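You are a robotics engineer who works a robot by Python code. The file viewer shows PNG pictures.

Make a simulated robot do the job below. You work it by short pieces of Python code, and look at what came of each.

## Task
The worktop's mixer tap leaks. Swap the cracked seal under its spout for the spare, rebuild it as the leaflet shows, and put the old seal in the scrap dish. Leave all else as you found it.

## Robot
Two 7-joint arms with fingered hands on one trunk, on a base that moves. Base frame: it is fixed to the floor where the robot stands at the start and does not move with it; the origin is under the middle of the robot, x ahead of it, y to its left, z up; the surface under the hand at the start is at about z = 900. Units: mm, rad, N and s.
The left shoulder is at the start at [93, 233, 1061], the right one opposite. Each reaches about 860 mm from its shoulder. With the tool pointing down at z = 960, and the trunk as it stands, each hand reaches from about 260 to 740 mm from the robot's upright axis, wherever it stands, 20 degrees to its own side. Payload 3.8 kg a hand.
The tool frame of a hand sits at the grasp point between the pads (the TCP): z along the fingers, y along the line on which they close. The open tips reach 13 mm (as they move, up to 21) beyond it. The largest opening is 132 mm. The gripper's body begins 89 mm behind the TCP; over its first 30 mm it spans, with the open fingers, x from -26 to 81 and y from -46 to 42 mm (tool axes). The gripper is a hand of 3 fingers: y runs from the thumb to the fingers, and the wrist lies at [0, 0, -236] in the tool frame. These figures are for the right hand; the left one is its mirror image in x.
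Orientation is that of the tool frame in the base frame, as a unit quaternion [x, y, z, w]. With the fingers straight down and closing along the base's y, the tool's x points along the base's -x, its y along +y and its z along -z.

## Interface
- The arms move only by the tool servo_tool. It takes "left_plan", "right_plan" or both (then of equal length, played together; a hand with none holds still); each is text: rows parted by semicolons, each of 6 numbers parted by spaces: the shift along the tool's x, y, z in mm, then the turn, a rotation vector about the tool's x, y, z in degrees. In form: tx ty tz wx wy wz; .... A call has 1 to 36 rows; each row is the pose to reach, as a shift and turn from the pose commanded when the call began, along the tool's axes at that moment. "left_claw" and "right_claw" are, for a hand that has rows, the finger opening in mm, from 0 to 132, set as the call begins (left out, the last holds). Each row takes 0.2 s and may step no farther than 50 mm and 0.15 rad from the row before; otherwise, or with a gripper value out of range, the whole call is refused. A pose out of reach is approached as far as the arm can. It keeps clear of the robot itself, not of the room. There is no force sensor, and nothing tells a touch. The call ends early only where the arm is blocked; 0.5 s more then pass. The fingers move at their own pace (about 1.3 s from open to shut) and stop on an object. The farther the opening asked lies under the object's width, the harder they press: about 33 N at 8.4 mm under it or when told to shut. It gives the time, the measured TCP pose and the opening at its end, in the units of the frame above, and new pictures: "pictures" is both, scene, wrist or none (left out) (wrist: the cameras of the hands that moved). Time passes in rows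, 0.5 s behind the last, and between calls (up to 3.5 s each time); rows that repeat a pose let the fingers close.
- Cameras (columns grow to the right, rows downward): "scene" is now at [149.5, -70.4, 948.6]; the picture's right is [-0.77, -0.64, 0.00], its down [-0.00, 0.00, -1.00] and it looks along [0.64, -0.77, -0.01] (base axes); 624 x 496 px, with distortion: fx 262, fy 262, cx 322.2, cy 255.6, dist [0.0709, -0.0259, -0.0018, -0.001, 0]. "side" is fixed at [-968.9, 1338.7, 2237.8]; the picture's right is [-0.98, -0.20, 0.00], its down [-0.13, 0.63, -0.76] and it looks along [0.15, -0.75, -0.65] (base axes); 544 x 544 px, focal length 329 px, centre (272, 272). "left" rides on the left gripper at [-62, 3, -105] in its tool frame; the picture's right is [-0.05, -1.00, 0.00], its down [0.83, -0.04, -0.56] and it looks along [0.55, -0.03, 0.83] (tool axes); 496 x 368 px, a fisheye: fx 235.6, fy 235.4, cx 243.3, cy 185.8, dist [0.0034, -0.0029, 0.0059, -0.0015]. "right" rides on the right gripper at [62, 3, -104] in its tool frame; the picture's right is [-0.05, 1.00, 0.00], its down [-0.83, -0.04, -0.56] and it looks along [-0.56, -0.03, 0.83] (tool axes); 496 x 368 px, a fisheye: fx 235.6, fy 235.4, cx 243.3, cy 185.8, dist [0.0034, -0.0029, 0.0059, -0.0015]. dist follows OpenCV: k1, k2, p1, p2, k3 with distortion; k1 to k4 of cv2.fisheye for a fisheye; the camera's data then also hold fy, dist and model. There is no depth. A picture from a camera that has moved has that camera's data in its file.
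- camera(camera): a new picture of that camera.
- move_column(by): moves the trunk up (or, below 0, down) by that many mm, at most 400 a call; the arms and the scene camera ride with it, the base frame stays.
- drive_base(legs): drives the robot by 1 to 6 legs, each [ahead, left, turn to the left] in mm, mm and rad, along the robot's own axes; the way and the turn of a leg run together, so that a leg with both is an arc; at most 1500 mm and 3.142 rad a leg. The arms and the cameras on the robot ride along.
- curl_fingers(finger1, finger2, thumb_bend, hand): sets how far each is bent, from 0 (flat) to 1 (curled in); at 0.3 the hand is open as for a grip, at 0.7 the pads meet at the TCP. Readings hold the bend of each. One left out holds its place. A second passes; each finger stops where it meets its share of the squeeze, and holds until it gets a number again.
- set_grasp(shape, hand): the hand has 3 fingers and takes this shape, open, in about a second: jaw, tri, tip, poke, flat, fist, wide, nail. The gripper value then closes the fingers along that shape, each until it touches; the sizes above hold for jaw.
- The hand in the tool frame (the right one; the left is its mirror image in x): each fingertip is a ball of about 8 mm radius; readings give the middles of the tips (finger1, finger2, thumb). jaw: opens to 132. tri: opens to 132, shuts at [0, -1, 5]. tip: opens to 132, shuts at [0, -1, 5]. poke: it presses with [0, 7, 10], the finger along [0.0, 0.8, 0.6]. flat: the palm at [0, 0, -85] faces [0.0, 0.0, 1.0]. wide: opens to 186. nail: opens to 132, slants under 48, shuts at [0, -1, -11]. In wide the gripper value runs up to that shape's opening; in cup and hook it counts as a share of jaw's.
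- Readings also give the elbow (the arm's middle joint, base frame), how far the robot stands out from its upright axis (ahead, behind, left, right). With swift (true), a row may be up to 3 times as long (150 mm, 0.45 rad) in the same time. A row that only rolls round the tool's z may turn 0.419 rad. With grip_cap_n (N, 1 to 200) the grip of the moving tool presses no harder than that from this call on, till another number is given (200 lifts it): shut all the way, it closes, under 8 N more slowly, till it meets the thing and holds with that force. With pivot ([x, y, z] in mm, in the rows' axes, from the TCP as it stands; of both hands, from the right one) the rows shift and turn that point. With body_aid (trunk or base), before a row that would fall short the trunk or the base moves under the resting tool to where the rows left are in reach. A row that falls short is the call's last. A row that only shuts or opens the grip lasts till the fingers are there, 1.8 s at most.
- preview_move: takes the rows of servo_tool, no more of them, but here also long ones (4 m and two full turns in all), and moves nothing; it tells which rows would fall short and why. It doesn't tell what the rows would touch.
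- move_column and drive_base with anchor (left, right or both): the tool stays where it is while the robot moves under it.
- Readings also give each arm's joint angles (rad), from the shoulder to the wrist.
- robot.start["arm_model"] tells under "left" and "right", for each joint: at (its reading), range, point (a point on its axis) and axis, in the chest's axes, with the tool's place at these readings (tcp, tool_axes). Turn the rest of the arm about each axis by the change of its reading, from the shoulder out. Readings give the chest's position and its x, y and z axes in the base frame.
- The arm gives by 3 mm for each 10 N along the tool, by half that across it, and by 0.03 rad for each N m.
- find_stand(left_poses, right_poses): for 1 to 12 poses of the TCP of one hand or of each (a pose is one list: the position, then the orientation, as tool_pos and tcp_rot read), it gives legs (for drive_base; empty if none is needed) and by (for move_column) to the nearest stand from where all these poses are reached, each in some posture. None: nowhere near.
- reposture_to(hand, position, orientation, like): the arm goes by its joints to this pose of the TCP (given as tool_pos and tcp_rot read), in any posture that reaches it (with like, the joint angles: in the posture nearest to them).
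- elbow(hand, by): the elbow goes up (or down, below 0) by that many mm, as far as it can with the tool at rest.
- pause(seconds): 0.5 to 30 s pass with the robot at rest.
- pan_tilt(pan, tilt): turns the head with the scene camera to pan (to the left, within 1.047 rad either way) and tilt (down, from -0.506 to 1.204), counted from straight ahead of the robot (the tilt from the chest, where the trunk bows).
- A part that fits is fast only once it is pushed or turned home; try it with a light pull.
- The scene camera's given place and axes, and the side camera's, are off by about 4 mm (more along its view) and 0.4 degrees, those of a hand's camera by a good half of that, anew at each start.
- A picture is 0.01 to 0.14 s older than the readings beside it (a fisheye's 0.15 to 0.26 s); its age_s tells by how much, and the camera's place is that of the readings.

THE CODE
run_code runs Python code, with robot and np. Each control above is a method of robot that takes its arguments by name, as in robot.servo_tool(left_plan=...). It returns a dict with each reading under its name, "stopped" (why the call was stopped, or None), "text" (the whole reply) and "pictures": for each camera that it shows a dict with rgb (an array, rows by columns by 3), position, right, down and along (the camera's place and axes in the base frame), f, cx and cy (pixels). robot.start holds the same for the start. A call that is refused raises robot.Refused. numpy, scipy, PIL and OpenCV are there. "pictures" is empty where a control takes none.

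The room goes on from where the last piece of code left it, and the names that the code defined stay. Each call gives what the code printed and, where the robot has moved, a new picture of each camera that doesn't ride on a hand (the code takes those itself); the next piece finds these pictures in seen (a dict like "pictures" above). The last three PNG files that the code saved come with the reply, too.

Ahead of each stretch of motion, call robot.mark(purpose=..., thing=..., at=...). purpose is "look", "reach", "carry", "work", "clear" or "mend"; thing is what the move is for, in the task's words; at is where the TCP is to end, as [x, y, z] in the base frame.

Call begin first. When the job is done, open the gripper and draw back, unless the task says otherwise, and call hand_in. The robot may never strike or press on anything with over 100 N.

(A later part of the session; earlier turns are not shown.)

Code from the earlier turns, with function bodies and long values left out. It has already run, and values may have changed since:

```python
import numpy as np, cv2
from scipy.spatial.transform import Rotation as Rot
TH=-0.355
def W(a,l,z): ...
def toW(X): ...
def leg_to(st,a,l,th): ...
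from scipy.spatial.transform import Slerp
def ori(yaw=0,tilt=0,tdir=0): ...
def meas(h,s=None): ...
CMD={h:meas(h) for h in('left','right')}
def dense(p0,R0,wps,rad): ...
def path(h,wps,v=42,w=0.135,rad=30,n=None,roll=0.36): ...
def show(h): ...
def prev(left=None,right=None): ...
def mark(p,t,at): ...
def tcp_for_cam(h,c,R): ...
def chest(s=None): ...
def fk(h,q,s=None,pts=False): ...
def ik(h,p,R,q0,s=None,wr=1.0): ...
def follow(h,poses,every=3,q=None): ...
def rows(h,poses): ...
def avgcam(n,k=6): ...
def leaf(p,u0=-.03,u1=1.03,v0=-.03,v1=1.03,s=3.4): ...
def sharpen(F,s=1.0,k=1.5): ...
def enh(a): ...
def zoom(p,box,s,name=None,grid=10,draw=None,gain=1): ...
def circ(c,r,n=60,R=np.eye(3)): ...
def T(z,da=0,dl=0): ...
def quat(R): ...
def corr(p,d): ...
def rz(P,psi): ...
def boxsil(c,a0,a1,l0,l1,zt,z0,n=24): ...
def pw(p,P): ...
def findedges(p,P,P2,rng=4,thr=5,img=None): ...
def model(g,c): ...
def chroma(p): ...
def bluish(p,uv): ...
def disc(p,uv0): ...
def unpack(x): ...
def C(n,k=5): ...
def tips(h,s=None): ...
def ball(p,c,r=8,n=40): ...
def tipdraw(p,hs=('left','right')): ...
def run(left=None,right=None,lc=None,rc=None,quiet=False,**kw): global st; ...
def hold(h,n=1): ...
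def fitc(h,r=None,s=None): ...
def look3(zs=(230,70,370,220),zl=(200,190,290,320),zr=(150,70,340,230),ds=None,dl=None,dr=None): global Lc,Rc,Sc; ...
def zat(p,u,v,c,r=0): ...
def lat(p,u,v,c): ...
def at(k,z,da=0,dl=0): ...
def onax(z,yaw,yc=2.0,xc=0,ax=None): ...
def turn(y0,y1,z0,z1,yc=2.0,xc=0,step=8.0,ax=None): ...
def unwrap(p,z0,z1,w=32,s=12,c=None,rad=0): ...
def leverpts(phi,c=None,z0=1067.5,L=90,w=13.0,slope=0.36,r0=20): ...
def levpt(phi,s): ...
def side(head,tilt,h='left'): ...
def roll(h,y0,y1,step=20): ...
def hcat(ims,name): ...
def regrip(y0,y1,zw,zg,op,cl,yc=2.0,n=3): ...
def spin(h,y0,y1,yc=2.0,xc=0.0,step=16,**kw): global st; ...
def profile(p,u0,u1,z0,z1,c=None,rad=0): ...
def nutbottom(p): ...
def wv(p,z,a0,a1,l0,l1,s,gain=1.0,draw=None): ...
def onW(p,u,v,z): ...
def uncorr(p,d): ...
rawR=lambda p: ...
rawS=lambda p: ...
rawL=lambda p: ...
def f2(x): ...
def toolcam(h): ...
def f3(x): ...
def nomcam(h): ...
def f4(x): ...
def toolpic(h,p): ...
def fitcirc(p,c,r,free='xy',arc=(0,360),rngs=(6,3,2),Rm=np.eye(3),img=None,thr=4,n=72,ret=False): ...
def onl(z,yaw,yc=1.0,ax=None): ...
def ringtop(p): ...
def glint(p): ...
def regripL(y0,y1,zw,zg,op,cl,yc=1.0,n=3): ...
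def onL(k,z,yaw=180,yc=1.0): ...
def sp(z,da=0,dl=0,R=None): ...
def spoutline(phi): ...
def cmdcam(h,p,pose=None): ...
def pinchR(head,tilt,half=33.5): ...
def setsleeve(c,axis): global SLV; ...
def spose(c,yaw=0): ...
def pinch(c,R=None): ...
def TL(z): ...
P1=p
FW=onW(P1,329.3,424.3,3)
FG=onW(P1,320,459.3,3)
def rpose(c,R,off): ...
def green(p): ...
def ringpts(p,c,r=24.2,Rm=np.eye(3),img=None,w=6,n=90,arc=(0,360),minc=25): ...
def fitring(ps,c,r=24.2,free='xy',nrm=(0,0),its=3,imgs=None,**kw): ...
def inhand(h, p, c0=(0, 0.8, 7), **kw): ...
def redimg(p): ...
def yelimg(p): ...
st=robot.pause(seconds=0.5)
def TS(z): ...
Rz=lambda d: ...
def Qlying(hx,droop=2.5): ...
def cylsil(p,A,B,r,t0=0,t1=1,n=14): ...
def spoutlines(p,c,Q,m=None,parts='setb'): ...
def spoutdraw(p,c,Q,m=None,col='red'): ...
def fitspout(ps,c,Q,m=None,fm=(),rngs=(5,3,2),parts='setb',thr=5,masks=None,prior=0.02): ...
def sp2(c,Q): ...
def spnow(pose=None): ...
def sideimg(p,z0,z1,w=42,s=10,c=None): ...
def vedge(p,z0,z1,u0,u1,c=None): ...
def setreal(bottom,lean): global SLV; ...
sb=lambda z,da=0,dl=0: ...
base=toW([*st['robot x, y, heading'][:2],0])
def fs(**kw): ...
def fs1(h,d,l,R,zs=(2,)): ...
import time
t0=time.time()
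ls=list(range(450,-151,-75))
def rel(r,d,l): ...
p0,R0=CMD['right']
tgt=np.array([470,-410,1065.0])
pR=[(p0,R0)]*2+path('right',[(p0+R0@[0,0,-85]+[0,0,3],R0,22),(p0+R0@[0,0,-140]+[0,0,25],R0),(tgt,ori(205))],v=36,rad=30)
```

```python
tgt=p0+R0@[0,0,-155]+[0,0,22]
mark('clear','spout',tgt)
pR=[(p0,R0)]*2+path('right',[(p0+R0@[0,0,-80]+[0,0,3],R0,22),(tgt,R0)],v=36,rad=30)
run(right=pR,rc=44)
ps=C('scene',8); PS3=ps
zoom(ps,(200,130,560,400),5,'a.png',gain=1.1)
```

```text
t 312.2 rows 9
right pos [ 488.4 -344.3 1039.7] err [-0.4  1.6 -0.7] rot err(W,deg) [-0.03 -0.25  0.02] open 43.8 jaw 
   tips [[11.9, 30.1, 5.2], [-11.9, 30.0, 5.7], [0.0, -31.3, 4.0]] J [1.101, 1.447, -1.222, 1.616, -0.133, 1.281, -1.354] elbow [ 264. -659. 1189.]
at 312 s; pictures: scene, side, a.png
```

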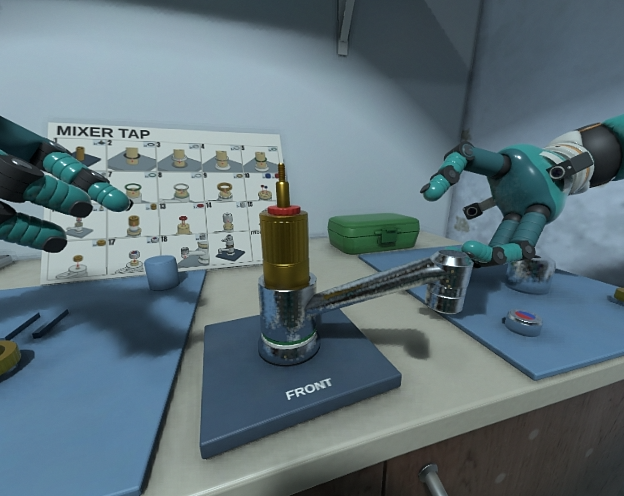

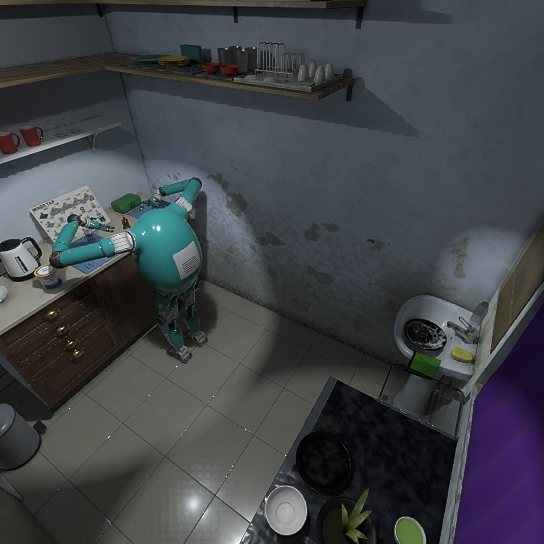

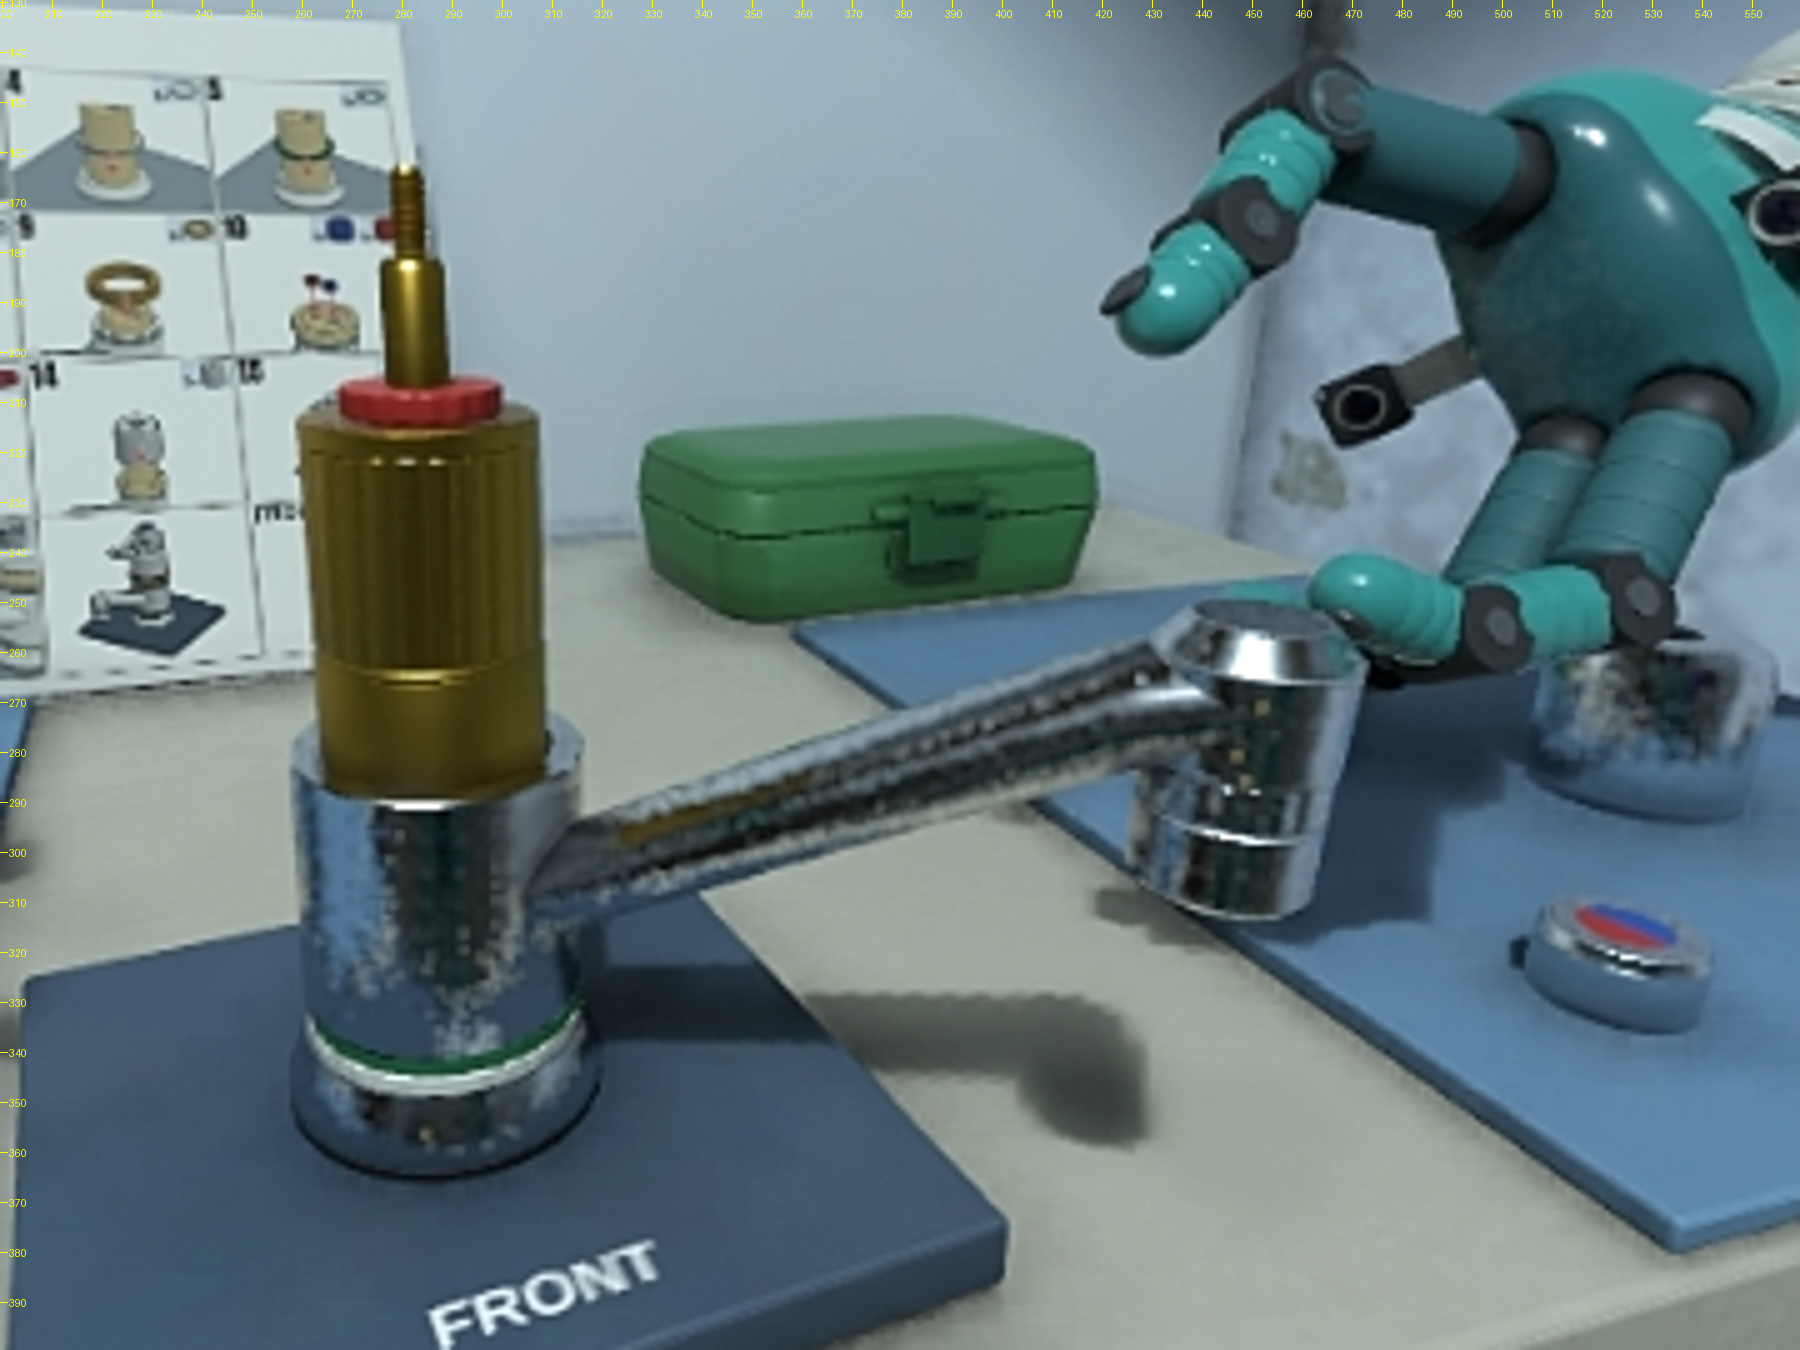

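```python
x,y,h=st['robot x, y, heading']
s1={'robot x, y, heading':[x-70*np.cos(h),y-70*np.sin(h),h]}
legs=[[-70,0,0],leg_to(s1,-108,-225,TH+0.262)]
print(legs)
mark('mend','fallen green ring and white ring',[FG[0],FG[1],5])
st=robot.drive_base(legs=legs); print(st['text'])
print(toW([*st['robot x, y, heading'][:2],0]),np.degrees(st['robot x, y, heading'][2]-TH))
for h in('left','right'): CMD[h]=meas(h); print(h,np.round(CMD[h][0]))
```

```text
[[-70, 0, 0], [-142.51746921409307, -77.16068557237763, 0.264]]
t: 314.6
left_tool_pos: [241.1, -143.4, 1063.5]
left_tcp_rot: [-0.62, 0.66, -0.292, -0.308]
left_opening: 69.3
left_shape: jaw
left_bend: [0.49, 0.49, 0.49]
left_fingertips: [[-11.3, 42.8, 4.5], [11.7, 42.4, 5.0], [0.5, -44.0, 4.2]]
left_joint angles: [1.1, 1.138, -0.707, 1.988, -1.183, 1.054, 0.99]
left_elbow: [99.7, 284.3, 1144.7]
right_tool_pos: [192.9, -423.1, 1039.3]
right_tcp_rot: [0.77, -0.157, -0.179, -0.591]
right_opening: 43.8
right_shape: jaw
right_bend: [0.57, 0.57, 0.57]
right_fingertips: [[11.9, 30.1, 5.2], [-11.9, 30.0, 5.7], [0.0, -31.3, 4.0]]
right_joint angles: [1.103, 1.447, -1.222, 1.618, -0.133, 1.279, -1.349]
right_elbow: [-63.7, -713.9, 1190.3]
trunk travel left (down, up): [-478.0, 3.0]
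robot x, y, heading: [-178.5, -172.2, -0.101]
stands out: [500.0, 280.0, 555.0, 597.0]
chest position: [-198.0, -170.6, 1180.7]
chest axes: [[0.9859, -0.0958, -0.1375], [0.0967, 0.9953, 0.0004], [0.1368, -0.0137, 0.9905]]
head pan, tilt: [-0.3, 0.302]
[-107.515 -223.508    0.   ] 14.55312799632291
left [ 276.  -51. 1064.]
right [ 328. -330. 1039.]
at 315 s; pictures: scene, side
```

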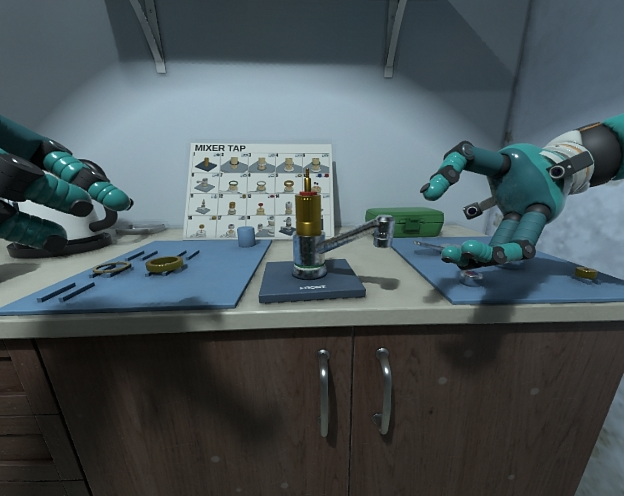

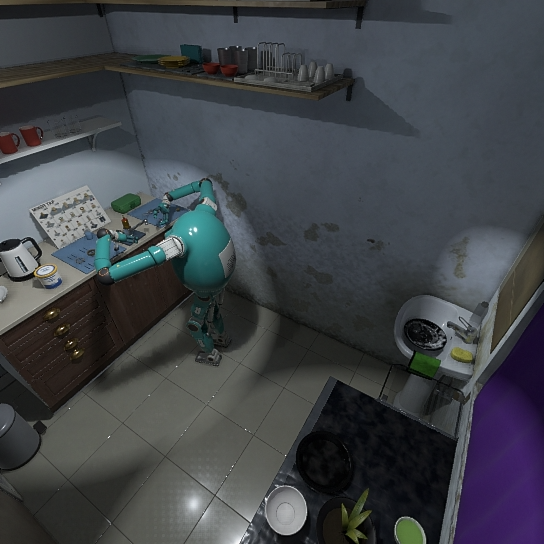

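```python
def setbase():
    global BP,BH
    BP=toW([*st['robot x, y, heading'][:2],0]); BH=float(np.degrees(st['robot x, y, heading'][2]-TH))
setbase()
def B(d,l,z): return BP+Rz(BH)@[d,l,z]
def unB(p): return Rz(-BH)@(np.array(p)-BP)
print(unB(FG),unB(FW))
pL=path('left',[(B(320,290,690),ori(BH+10))],v=40)
pR=path('right',[(B(310,-290,690),ori(BH+170))],v=40)
N=max(len(pL),len(pR))
pL=path('left',[(B(320,290,690),ori(BH+10))],n=N); pR=path('right',[(B(310,-290,690),ori(BH+170))],n=N)
prev(left=pL,right=pR); follow('left',pL,4); follow('right',pR,4)
for nm,P,sx in(('L',pL,-1),('R',pR,1)):
    print(nm,'max a',[int(max((p+R@v)[0] for v in([81*sx,0,-104],[-81*sx,0,-110],[0,66,-35],[0,-66,-35],[0,0,13],[0,0,-236]))) for p,R in P])
    print(nm,'z',[int(p[2]) for p,R in P])
```

```text
[317.398  31.464   3.   ] [351.753 -53.24    3.   ]
14 rows: every row is in reach
left fingertips at the last pose, as now bent (base frame): [[179.0, 128.0, 684.0], [155.0, 125.0, 684.0], [173.0, 40.0, 685.0]]
right fingertips at the last pose, as now bent (base frame): [[106.0, -524.0, 686.0], [83.0, -517.0, 686.0], [111.0, -462.0, 687.0]]
0 [ 1.08  1.14 -0.71  1.98 -1.18  1.08  0.91] 0.0 [ -10.  302. 1140.]
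4 [ 0.96  1.16 -0.81  1.94 -1.29  1.26  0.35] 0.0 [ -32.  307. 1117.]
8 [ 0.86  1.17 -0.97  1.95 -1.6   1.28 -0.07] 0.0 [ -52.  309. 1097.]
12 [ 0.74  1.15 -1.18  1.94 -2.08  1.17 -0.35] 0.0 [ -75.  305. 1067.]
13 [ 0.72  1.14 -1.21  1.93 -2.14  1.15 -0.37] 0.0 [ -78.  304. 1062.]
0 [ 1.1   1.45 -1.23  1.63 -0.17  1.27 -1.35] 0.0 [ 188. -692. 1191.]
4 [ 1.13  1.49 -1.37  1.77 -0.59  1.05 -1.26] 0.0 [ 182. -698. 1199.]
8 [ 1.19  1.44 -1.58  1.94 -1.21  0.8  -0.88] 0.0 [ 194. -687. 1190.]
12 [ 1.11  1.22 -1.72  1.98 -2.04  0.87 -0.21] 0.0 [ 221. -652. 1133.]
13 [ 1.09  1.19 -1.73  1.97 -2.11  0.9  -0.16] 0.0 [ 223. -647. 1124.]
L max a [327, 319, 310, 299, 288, 276, 263, 248, 236, 231, 225, 217, 207, 203]
L z [1049, 1021, 992, 963, 934, 905, 876, 847, 819, 790, 761, 732, 703, 690]
R max a [438, 434, 429, 424, 417, 411, 403, 396, 387, 378, 369, 359, 350, 346]
R z [1028, 1001, 974, 947, 919, 892, 864, 837, 809, 782, 754, 727, 700, 690]
at 315 s; pictures: scene, side
```

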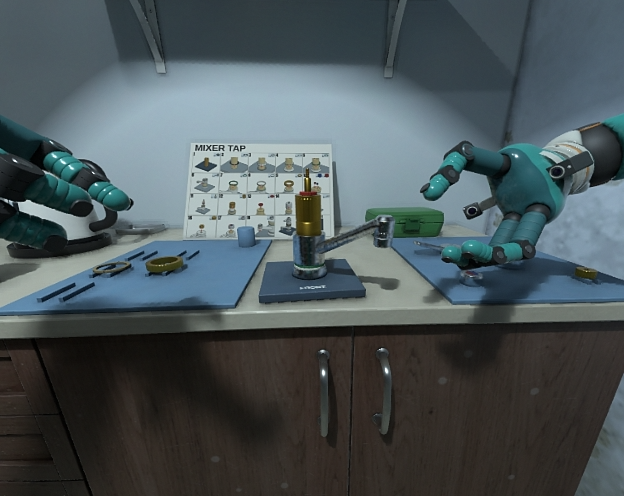

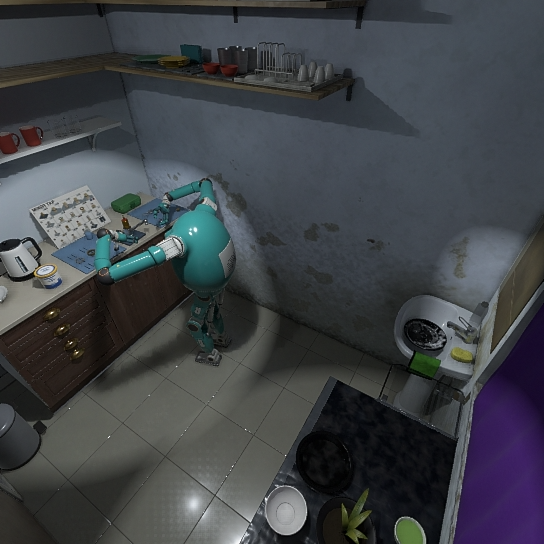

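```python
R0=CMD['right'][1]; Rr=ori(BH+170); sl=Slerp([0,1],Rot.from_matrix([R0,Rr]))
pR=path('right',[(np.array([255,-385,960.]),sl(.27).as_matrix()),(B(290,-295,690),Rr)],v=40,rad=40)
pL=path('left',[(B(310,290,690),ori(BH+10))],n=len(pR))
print('max a',[int(max((p+R@v)[0] for v in([81,0,-104],[-81,0,-110],[0,66,-35],[0,-66,-35],[0,0,13],[45,0,-236]))) for p,R in pR]); print([int(p[2]) for p,R in pR])
run(left=pL,right=pR)
st=robot.move_column(by=-300); print(st['text'])
```

```text
max a [454, 430, 405, 385, 374, 365, 356, 350, 345, 338, 331, 328]
[1027, 1003, 978, 948, 915, 880, 845, 810, 776, 741, 706, 690]
t 318.2 rows 12
left pos [119.5 134.  691.2] err [-0.2 -1.1  1.2] rot err(W,deg) [-0.11 -0.04  0.14] open 69.3 jaw 
   tips [[-11.3, 42.8, 4.5], [11.7, 42.4, 5.0], [0.5, -44.0, 4.2]] J [0.688, 1.15, -1.189, 1.976, -2.171, 1.164, -0.346] elbow [ -86.  305. 1058.]
right pos [ 247.2 -434.9  690.1] err [-0.1  1.3  0.1] rot err(W,deg) [ 0.25 -0.06 -0.08] open 43.9 jaw 
   tips [[11.9, 30.1, 5.2], [-11.9, 30.0, 5.7], [0.0, -31.3, 4.0]] J [1.018, 1.236, -1.677, 2.04, -2.173, 0.918, -0.136] elbow [ 210. -658. 1119.]
t: 323.2
left_tool_pos: [160.1, 84.0, 388.5]
left_tcp_rot: [-0.038, 0.999, 0.0, -0.002]
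left_opening: 69.3
left_shape: jaw
left_bend: [0.49, 0.49, 0.49]
left_fingertips: [[-11.3, 42.8, 4.5], [11.7, 42.4, 5.0], [0.5, -44.0, 4.2]]
left_joint angles: [0.66, 1.285, -0.733, 2.251, -2.372, 1.271, -0.278]
left_elbow: [47.0, 339.7, 734.9]
right_tool_pos: [80.9, -494.3, 390.9]
right_tcp_rot: [0.99, -0.138, -0.002, 0.002]
right_opening: 43.9
right_shape: jaw
right_bend: [0.57, 0.57, 0.57]
right_fingertips: [[11.9, 30.1, 5.2], [-11.9, 30.0, 5.7], [0.0, -31.3, 4.0]]
right_joint angles: [0.721, 1.396, -0.901, 2.306, -2.414, 1.166, -0.154]
right_elbow: [-47.2, -721.8, 766.2]
trunk travel left (down, up): [-178.0, 303.0]
robot x, y, heading: [-178.9, -172.3, -0.099]
stands out: [403.0, 304.0, 599.0, 604.0]
chest position: [-99.8, -177.9, 884.6]
chest axes: [[0.7676, -0.0743, -0.6366], [0.0964, 0.9953, 0.0], [0.6337, -0.0614, 0.7712]]
head pan, tilt: [-0.3, 0.398]
at 323 s; pictures: scene, side
```

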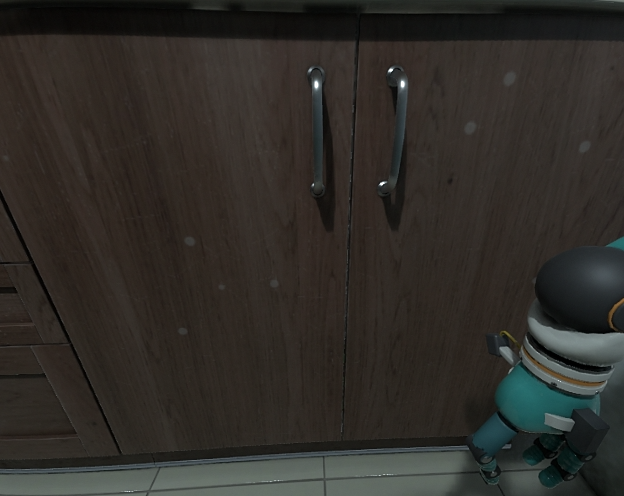

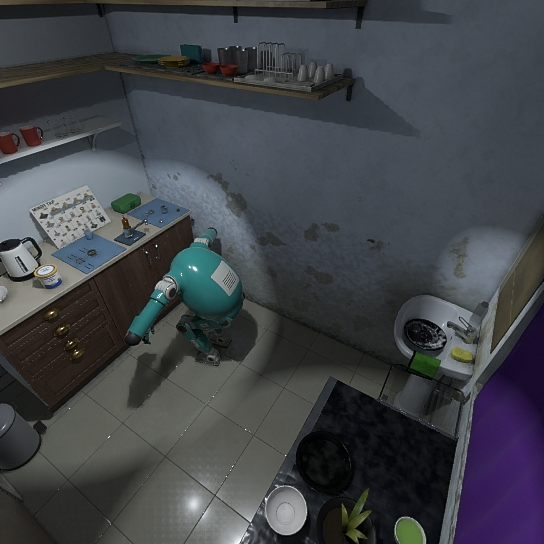

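```python
st=robot.move_column(by=-175); print(st['text'])
st=robot.pan_tilt(pan=0,tilt=0.85)
for h in('left','right'): CMD[h]=meas(h); print(h,np.round(unB(CMD[h][0])))
setbase()
ps=C('scene',8); print(unB(toW(ps['position'])))
zoom(ps,(0,0,624,496),3,'a.png',grid=50,gain=1.6,draw=[(circ(FG,24),'red'),(circ(FW,24),'red')])
```

```text
t: 325.9
left_tool_pos: [160.8, 84.5, 214.8]
left_tcp_rot: [-0.038, 0.999, 0.0, -0.003]
left_opening: 69.3
left_shape: jaw
left_bend: [0.49, 0.49, 0.49]
left_fingertips: [[-11.3, 42.8, 4.5], [11.7, 42.4, 5.0], [0.5, -44.0, 4.2]]
left_joint angles: [0.522, 1.26, -0.548, 2.347, -2.496, 1.307, -0.284]
left_elbow: [48.8, 340.4, 550.0]
right_tool_pos: [81.8, -494.5, 216.2]
right_tcp_rot: [0.99, -0.138, -0.002, 0.002]
right_opening: 43.9
right_shape: jaw
right_bend: [0.57, 0.57, 0.57]
right_fingertips: [[11.9, 30.1, 5.2], [-11.9, 30.0, 5.7], [0.0, -31.3, 4.0]]
right_joint angles: [0.461, 1.316, -0.572, 2.388, -2.545, 1.253, -0.223]
right_elbow: [-61.0, -729.0, 571.0]
trunk travel left (down, up): [-3.0, 478.0]
robot x, y, heading: [-179.0, -172.3, -0.099]
stands out: [404.0, 294.0, 605.0, 612.0]
chest position: [-51.2, -182.5, 712.8]
chest axes: [[0.6708, -0.065, -0.7388], [0.0964, 0.9953, 0.0], [0.7354, -0.0712, 0.6739]]
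head pan, tilt: [-0.3, 0.4]
left [312. 290. 215.]
right [ 291. -294.  216.]
[176.451  -0.799 531.974]
at 327 s; pictures: scene, side, a.png
```

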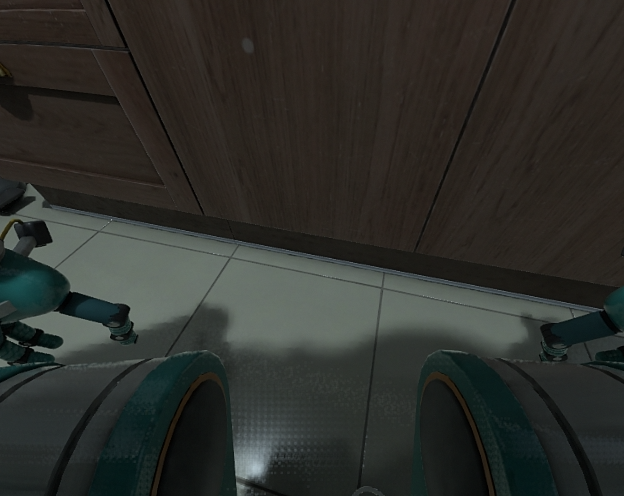

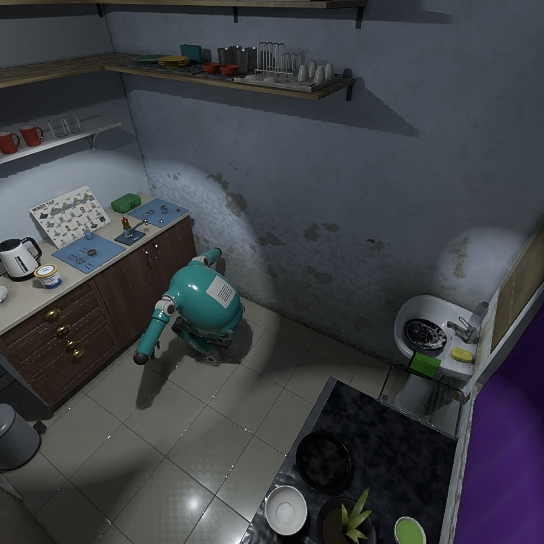

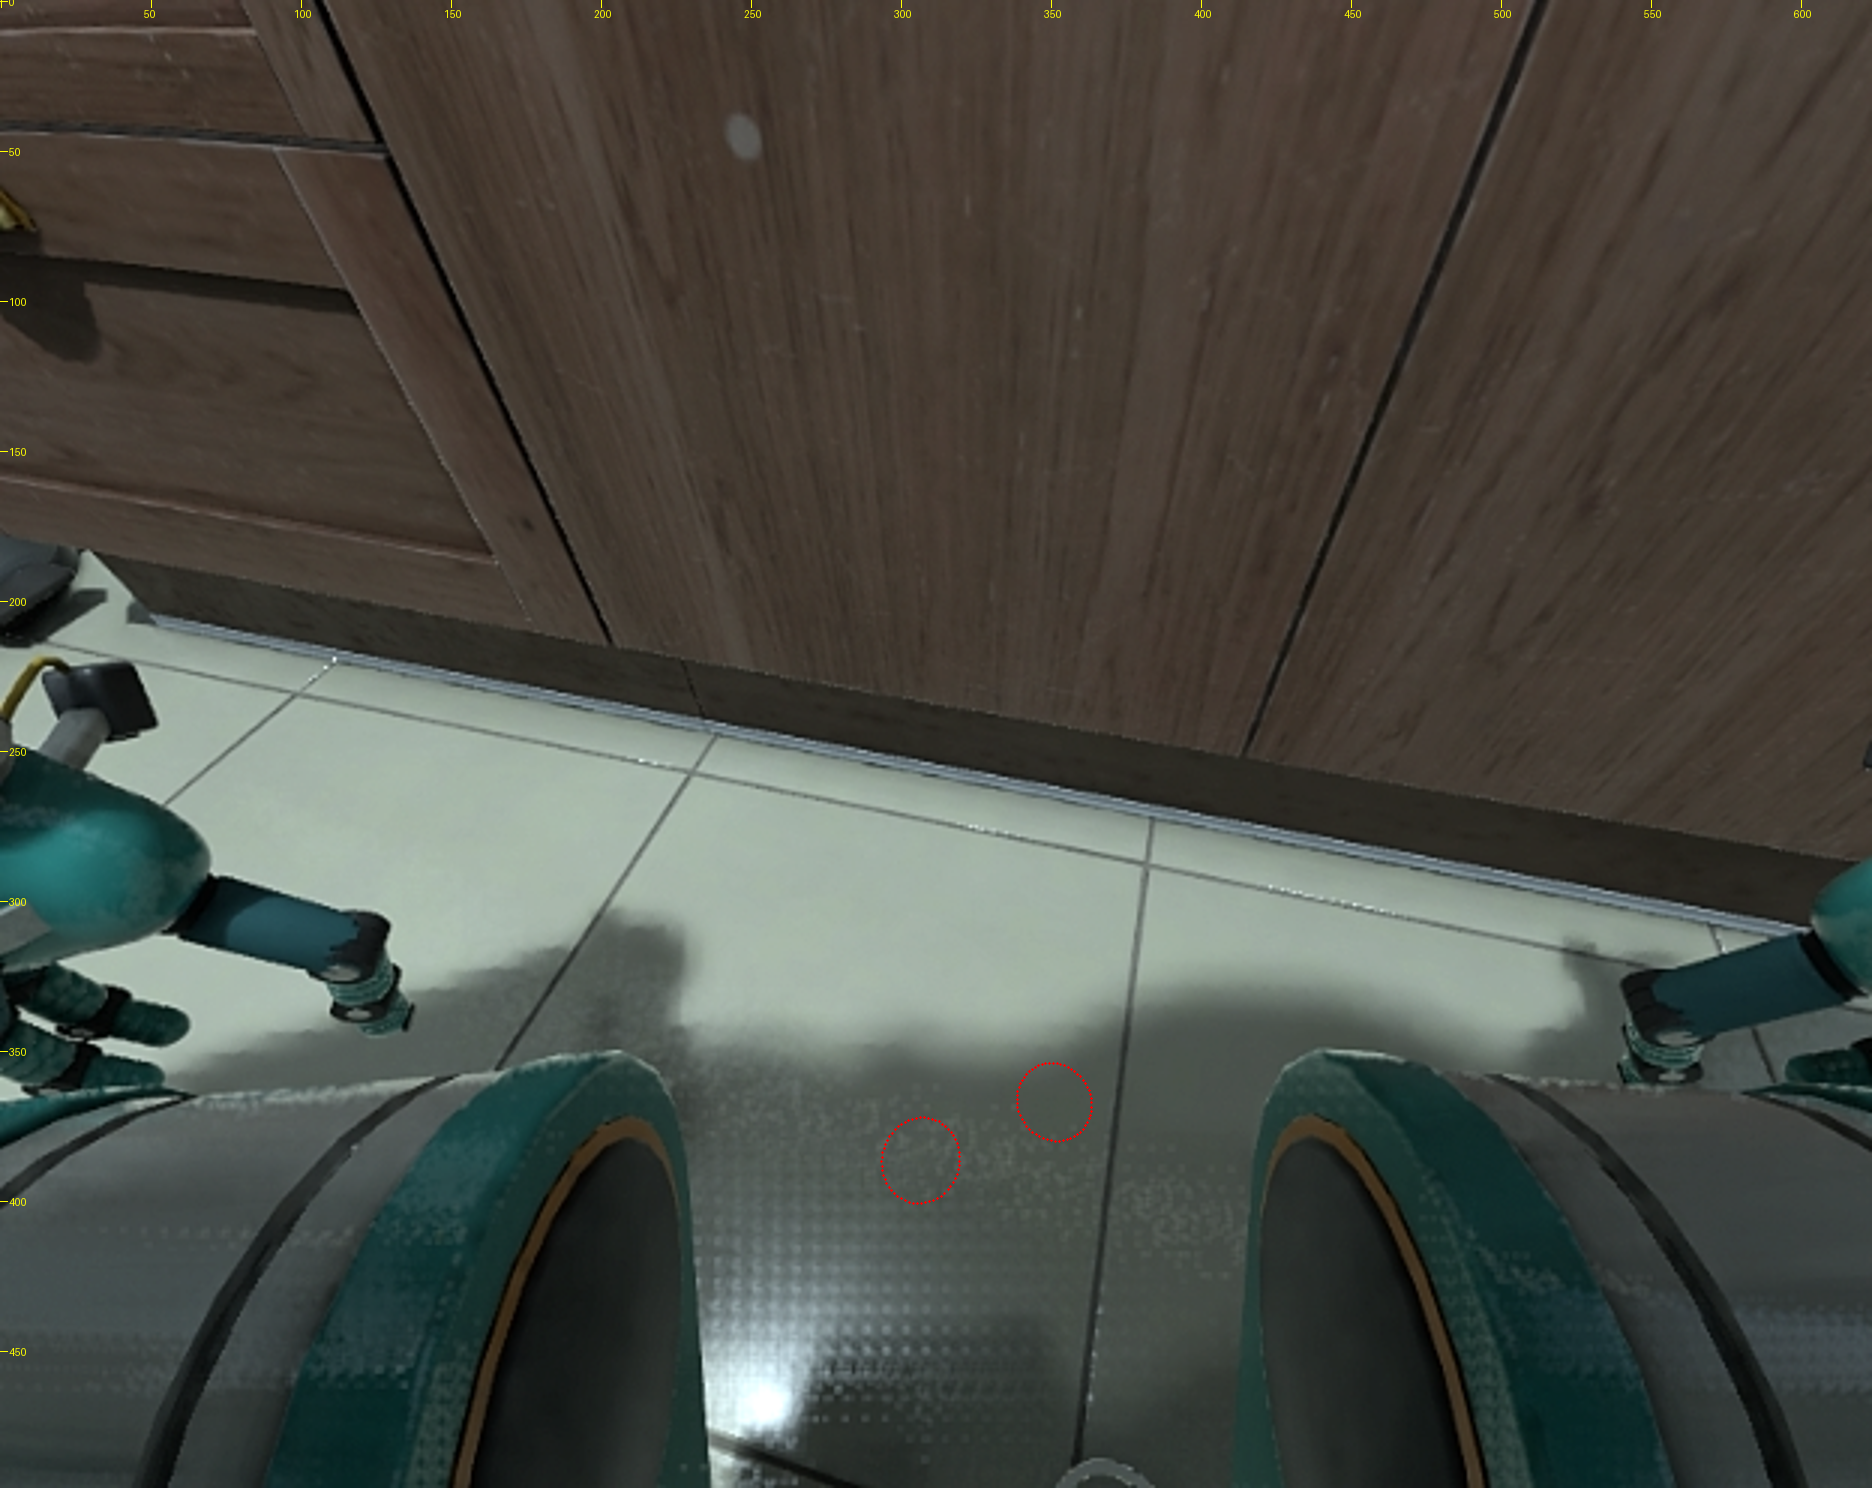

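```python
print(unB(onW(ps,367,502,3)))
pl=C('left',8); pr=C('right',8); sd=avgcam('side',10)
hcat([zoom(pl,(0,0,496,368),2,grid=50,gain=1.6),zoom(pr,(0,0,496,368),2,grid=50,gain=1.6)],'a.png')
zoom(sd,(130,280,290,400),10,'b.png',gain=2.2)
```

```text
[166.205 -62.997   3.   ]
at 327 s; pictures: a.png, b.png
```

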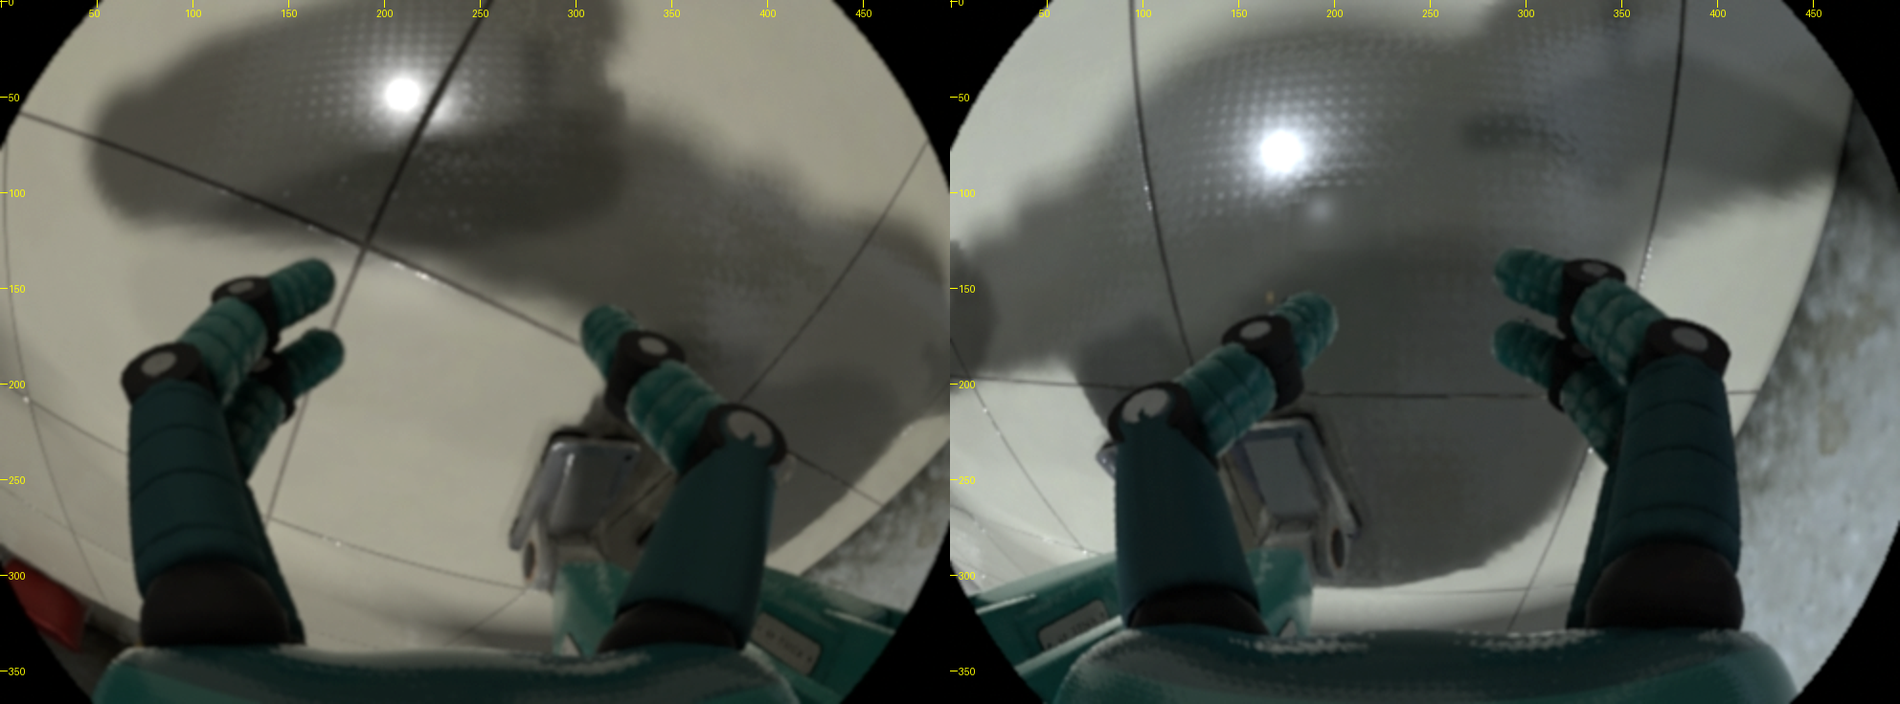

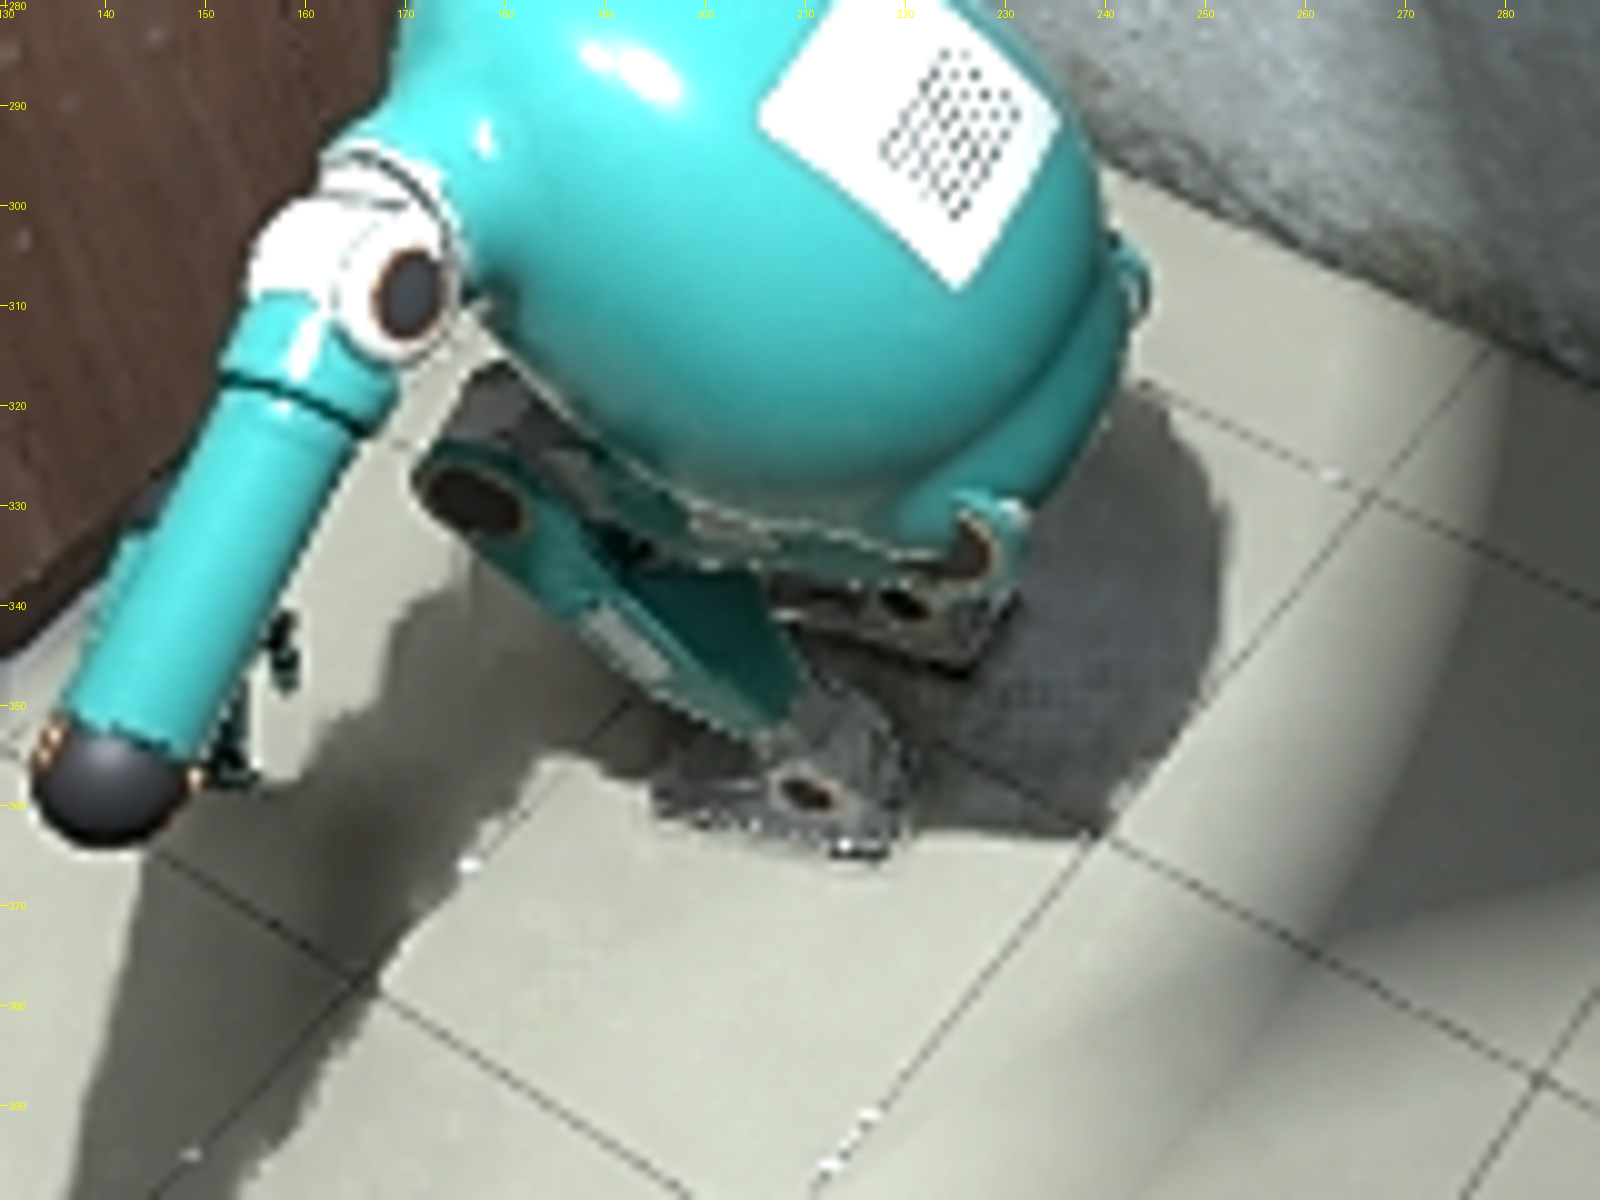

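```python
PS4=ps
st=robot.pan_tilt(pan=0,tilt=1.204); print(st['head pan, tilt'])
ps=C('scene',10); PS5=ps; print(unB(toW(ps['position'])))
zoom(ps,(150,200,500,496),5,'a.png',gain=2.2)
```

```text
[-0.002, 1.0]
[167.58   -0.764 520.782]
at 328 s; pictures: scene, side, a.png
```

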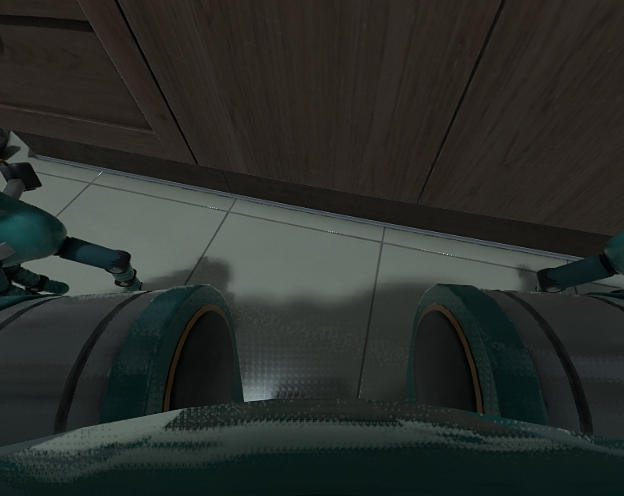

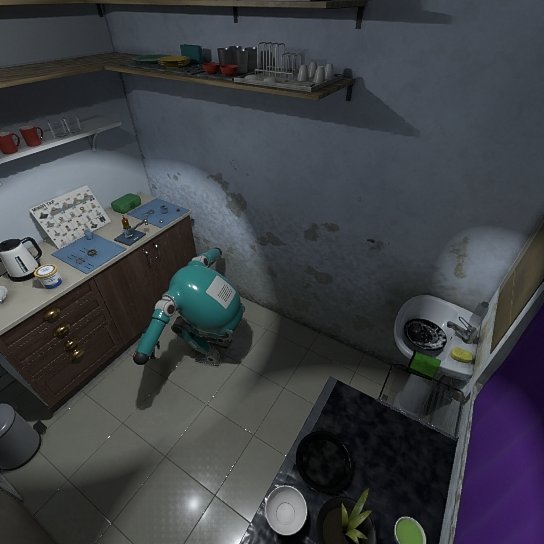

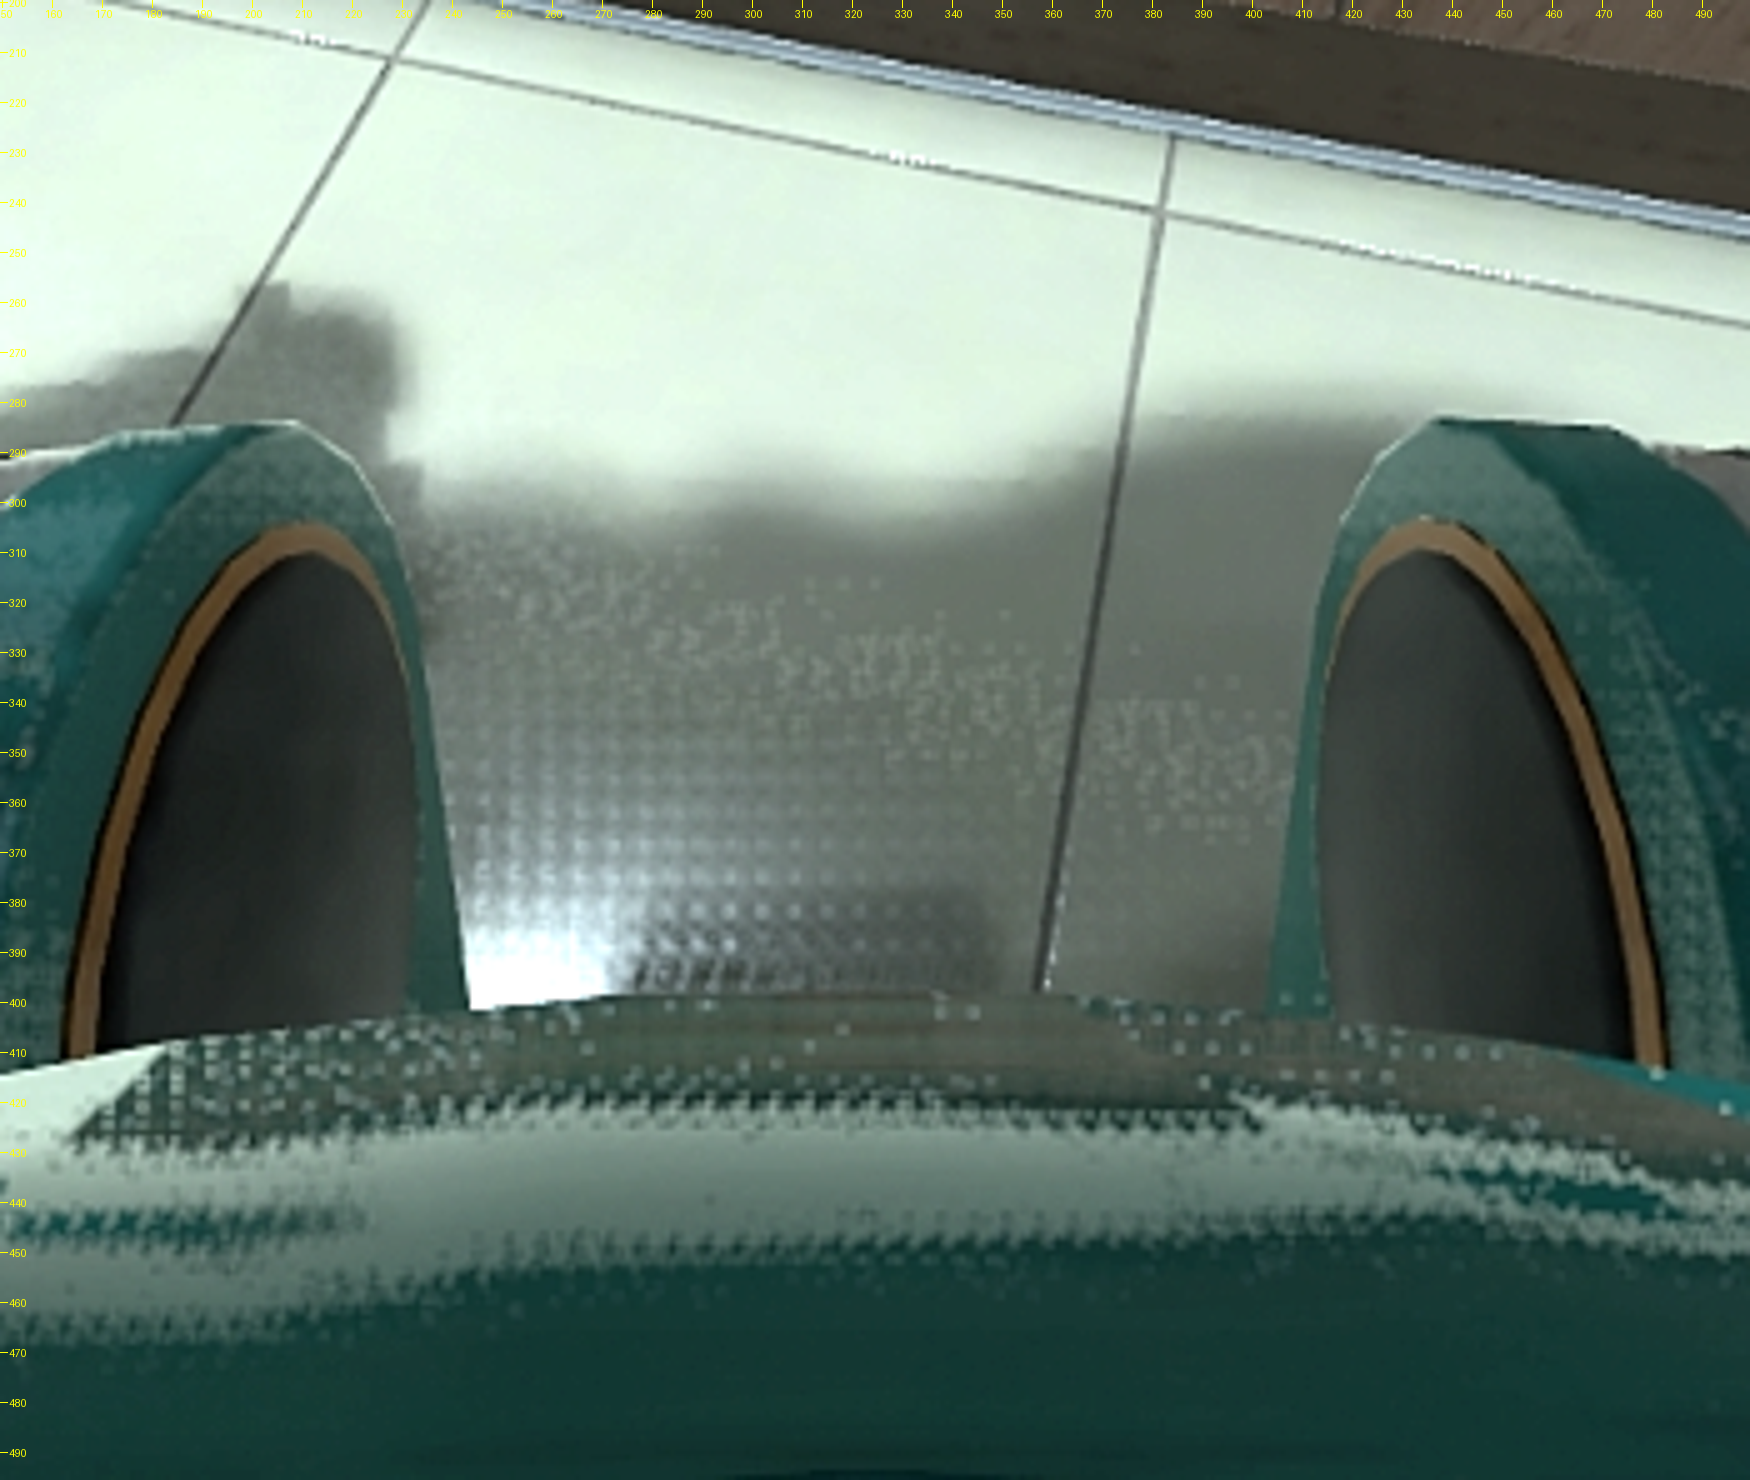

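```python
g=P1['rgb'].astype(np.float32).mean(2)
o=toW(P1['position']); print(o)
for nm,F,img in(('green',FG,np.clip(120-g*2,0,255)),('white',FW,g*3)):
    for h0 in(3,100):
        c=o+(F-o)*(o[2]-h0)/(o[2]-3)
        r=fitring(P1,c,free='xyz',imgs=[img.astype(np.float32)],w=12,minc=8,its=5)
        print(nm,r,np.round(Rz(0.1)@(np.array([r[0]['x'],r[0]['y'],r[0]['z']])-base),1))
        r=fitring(P1,c,free='xyzpq',imgs=[img.astype(np.float32)],w=12,minc=8,its=5); print('    ',r)
zoom(PS4,(330,460,410,496),20,'a.png',gain=2.5)
```

```text
[ 255.081 -170.639 1022.184]
green ({'x': 197.69, 'y': -117.59, 'z': 83.53, 'r': 24.2, 'p': 0.0, 'q': 0.0}, [90], 0.06) [104.7  13.   83.5]
     ({'x': 197.66, 'y': -117.53, 'z': 82.1, 'r': 24.2, 'p': 2.11, 'q': 5.65}, [90], 0.06)
green ({'x': 197.69, 'y': -117.59, 'z': 83.54, 'r': 24.2, 'p': 0.0, 'q': 0.0}, [90], 0.06) [104.7  13.   83.5]
     ({'x': 197.62, 'y': -117.55, 'z': 82.0, 'r': 24.2, 'p': 4.32, 'q': 1.59}, [90], 0.06)
white ({'x': 248.23, 'y': -184.18, 'z': 87.98, 'r': 24.2, 'p': 0.0, 'q': 0.0}, [90], 0.14) [155.4 -53.5  88. ]
     ({'x': 248.55, 'y': -184.18, 'z': 100.21, 'r': 24.2, 'p': 7.95, 'q': 10.92}, [90], 0.15)
white ({'x': 248.23, 'y': -184.18, 'z': 87.99, 'r': 24.2, 'p': 0.0, 'q': 0.0}, [90], 0.14) [155.4 -53.5  88. ]
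     ({'x': 248.55, 'y': -184.18, 'z': 100.19, 'r': 24.2, 'p': 7.93, 'q': 10.93}, [90], 0.15)
at 328 s; pictures: a.png
```

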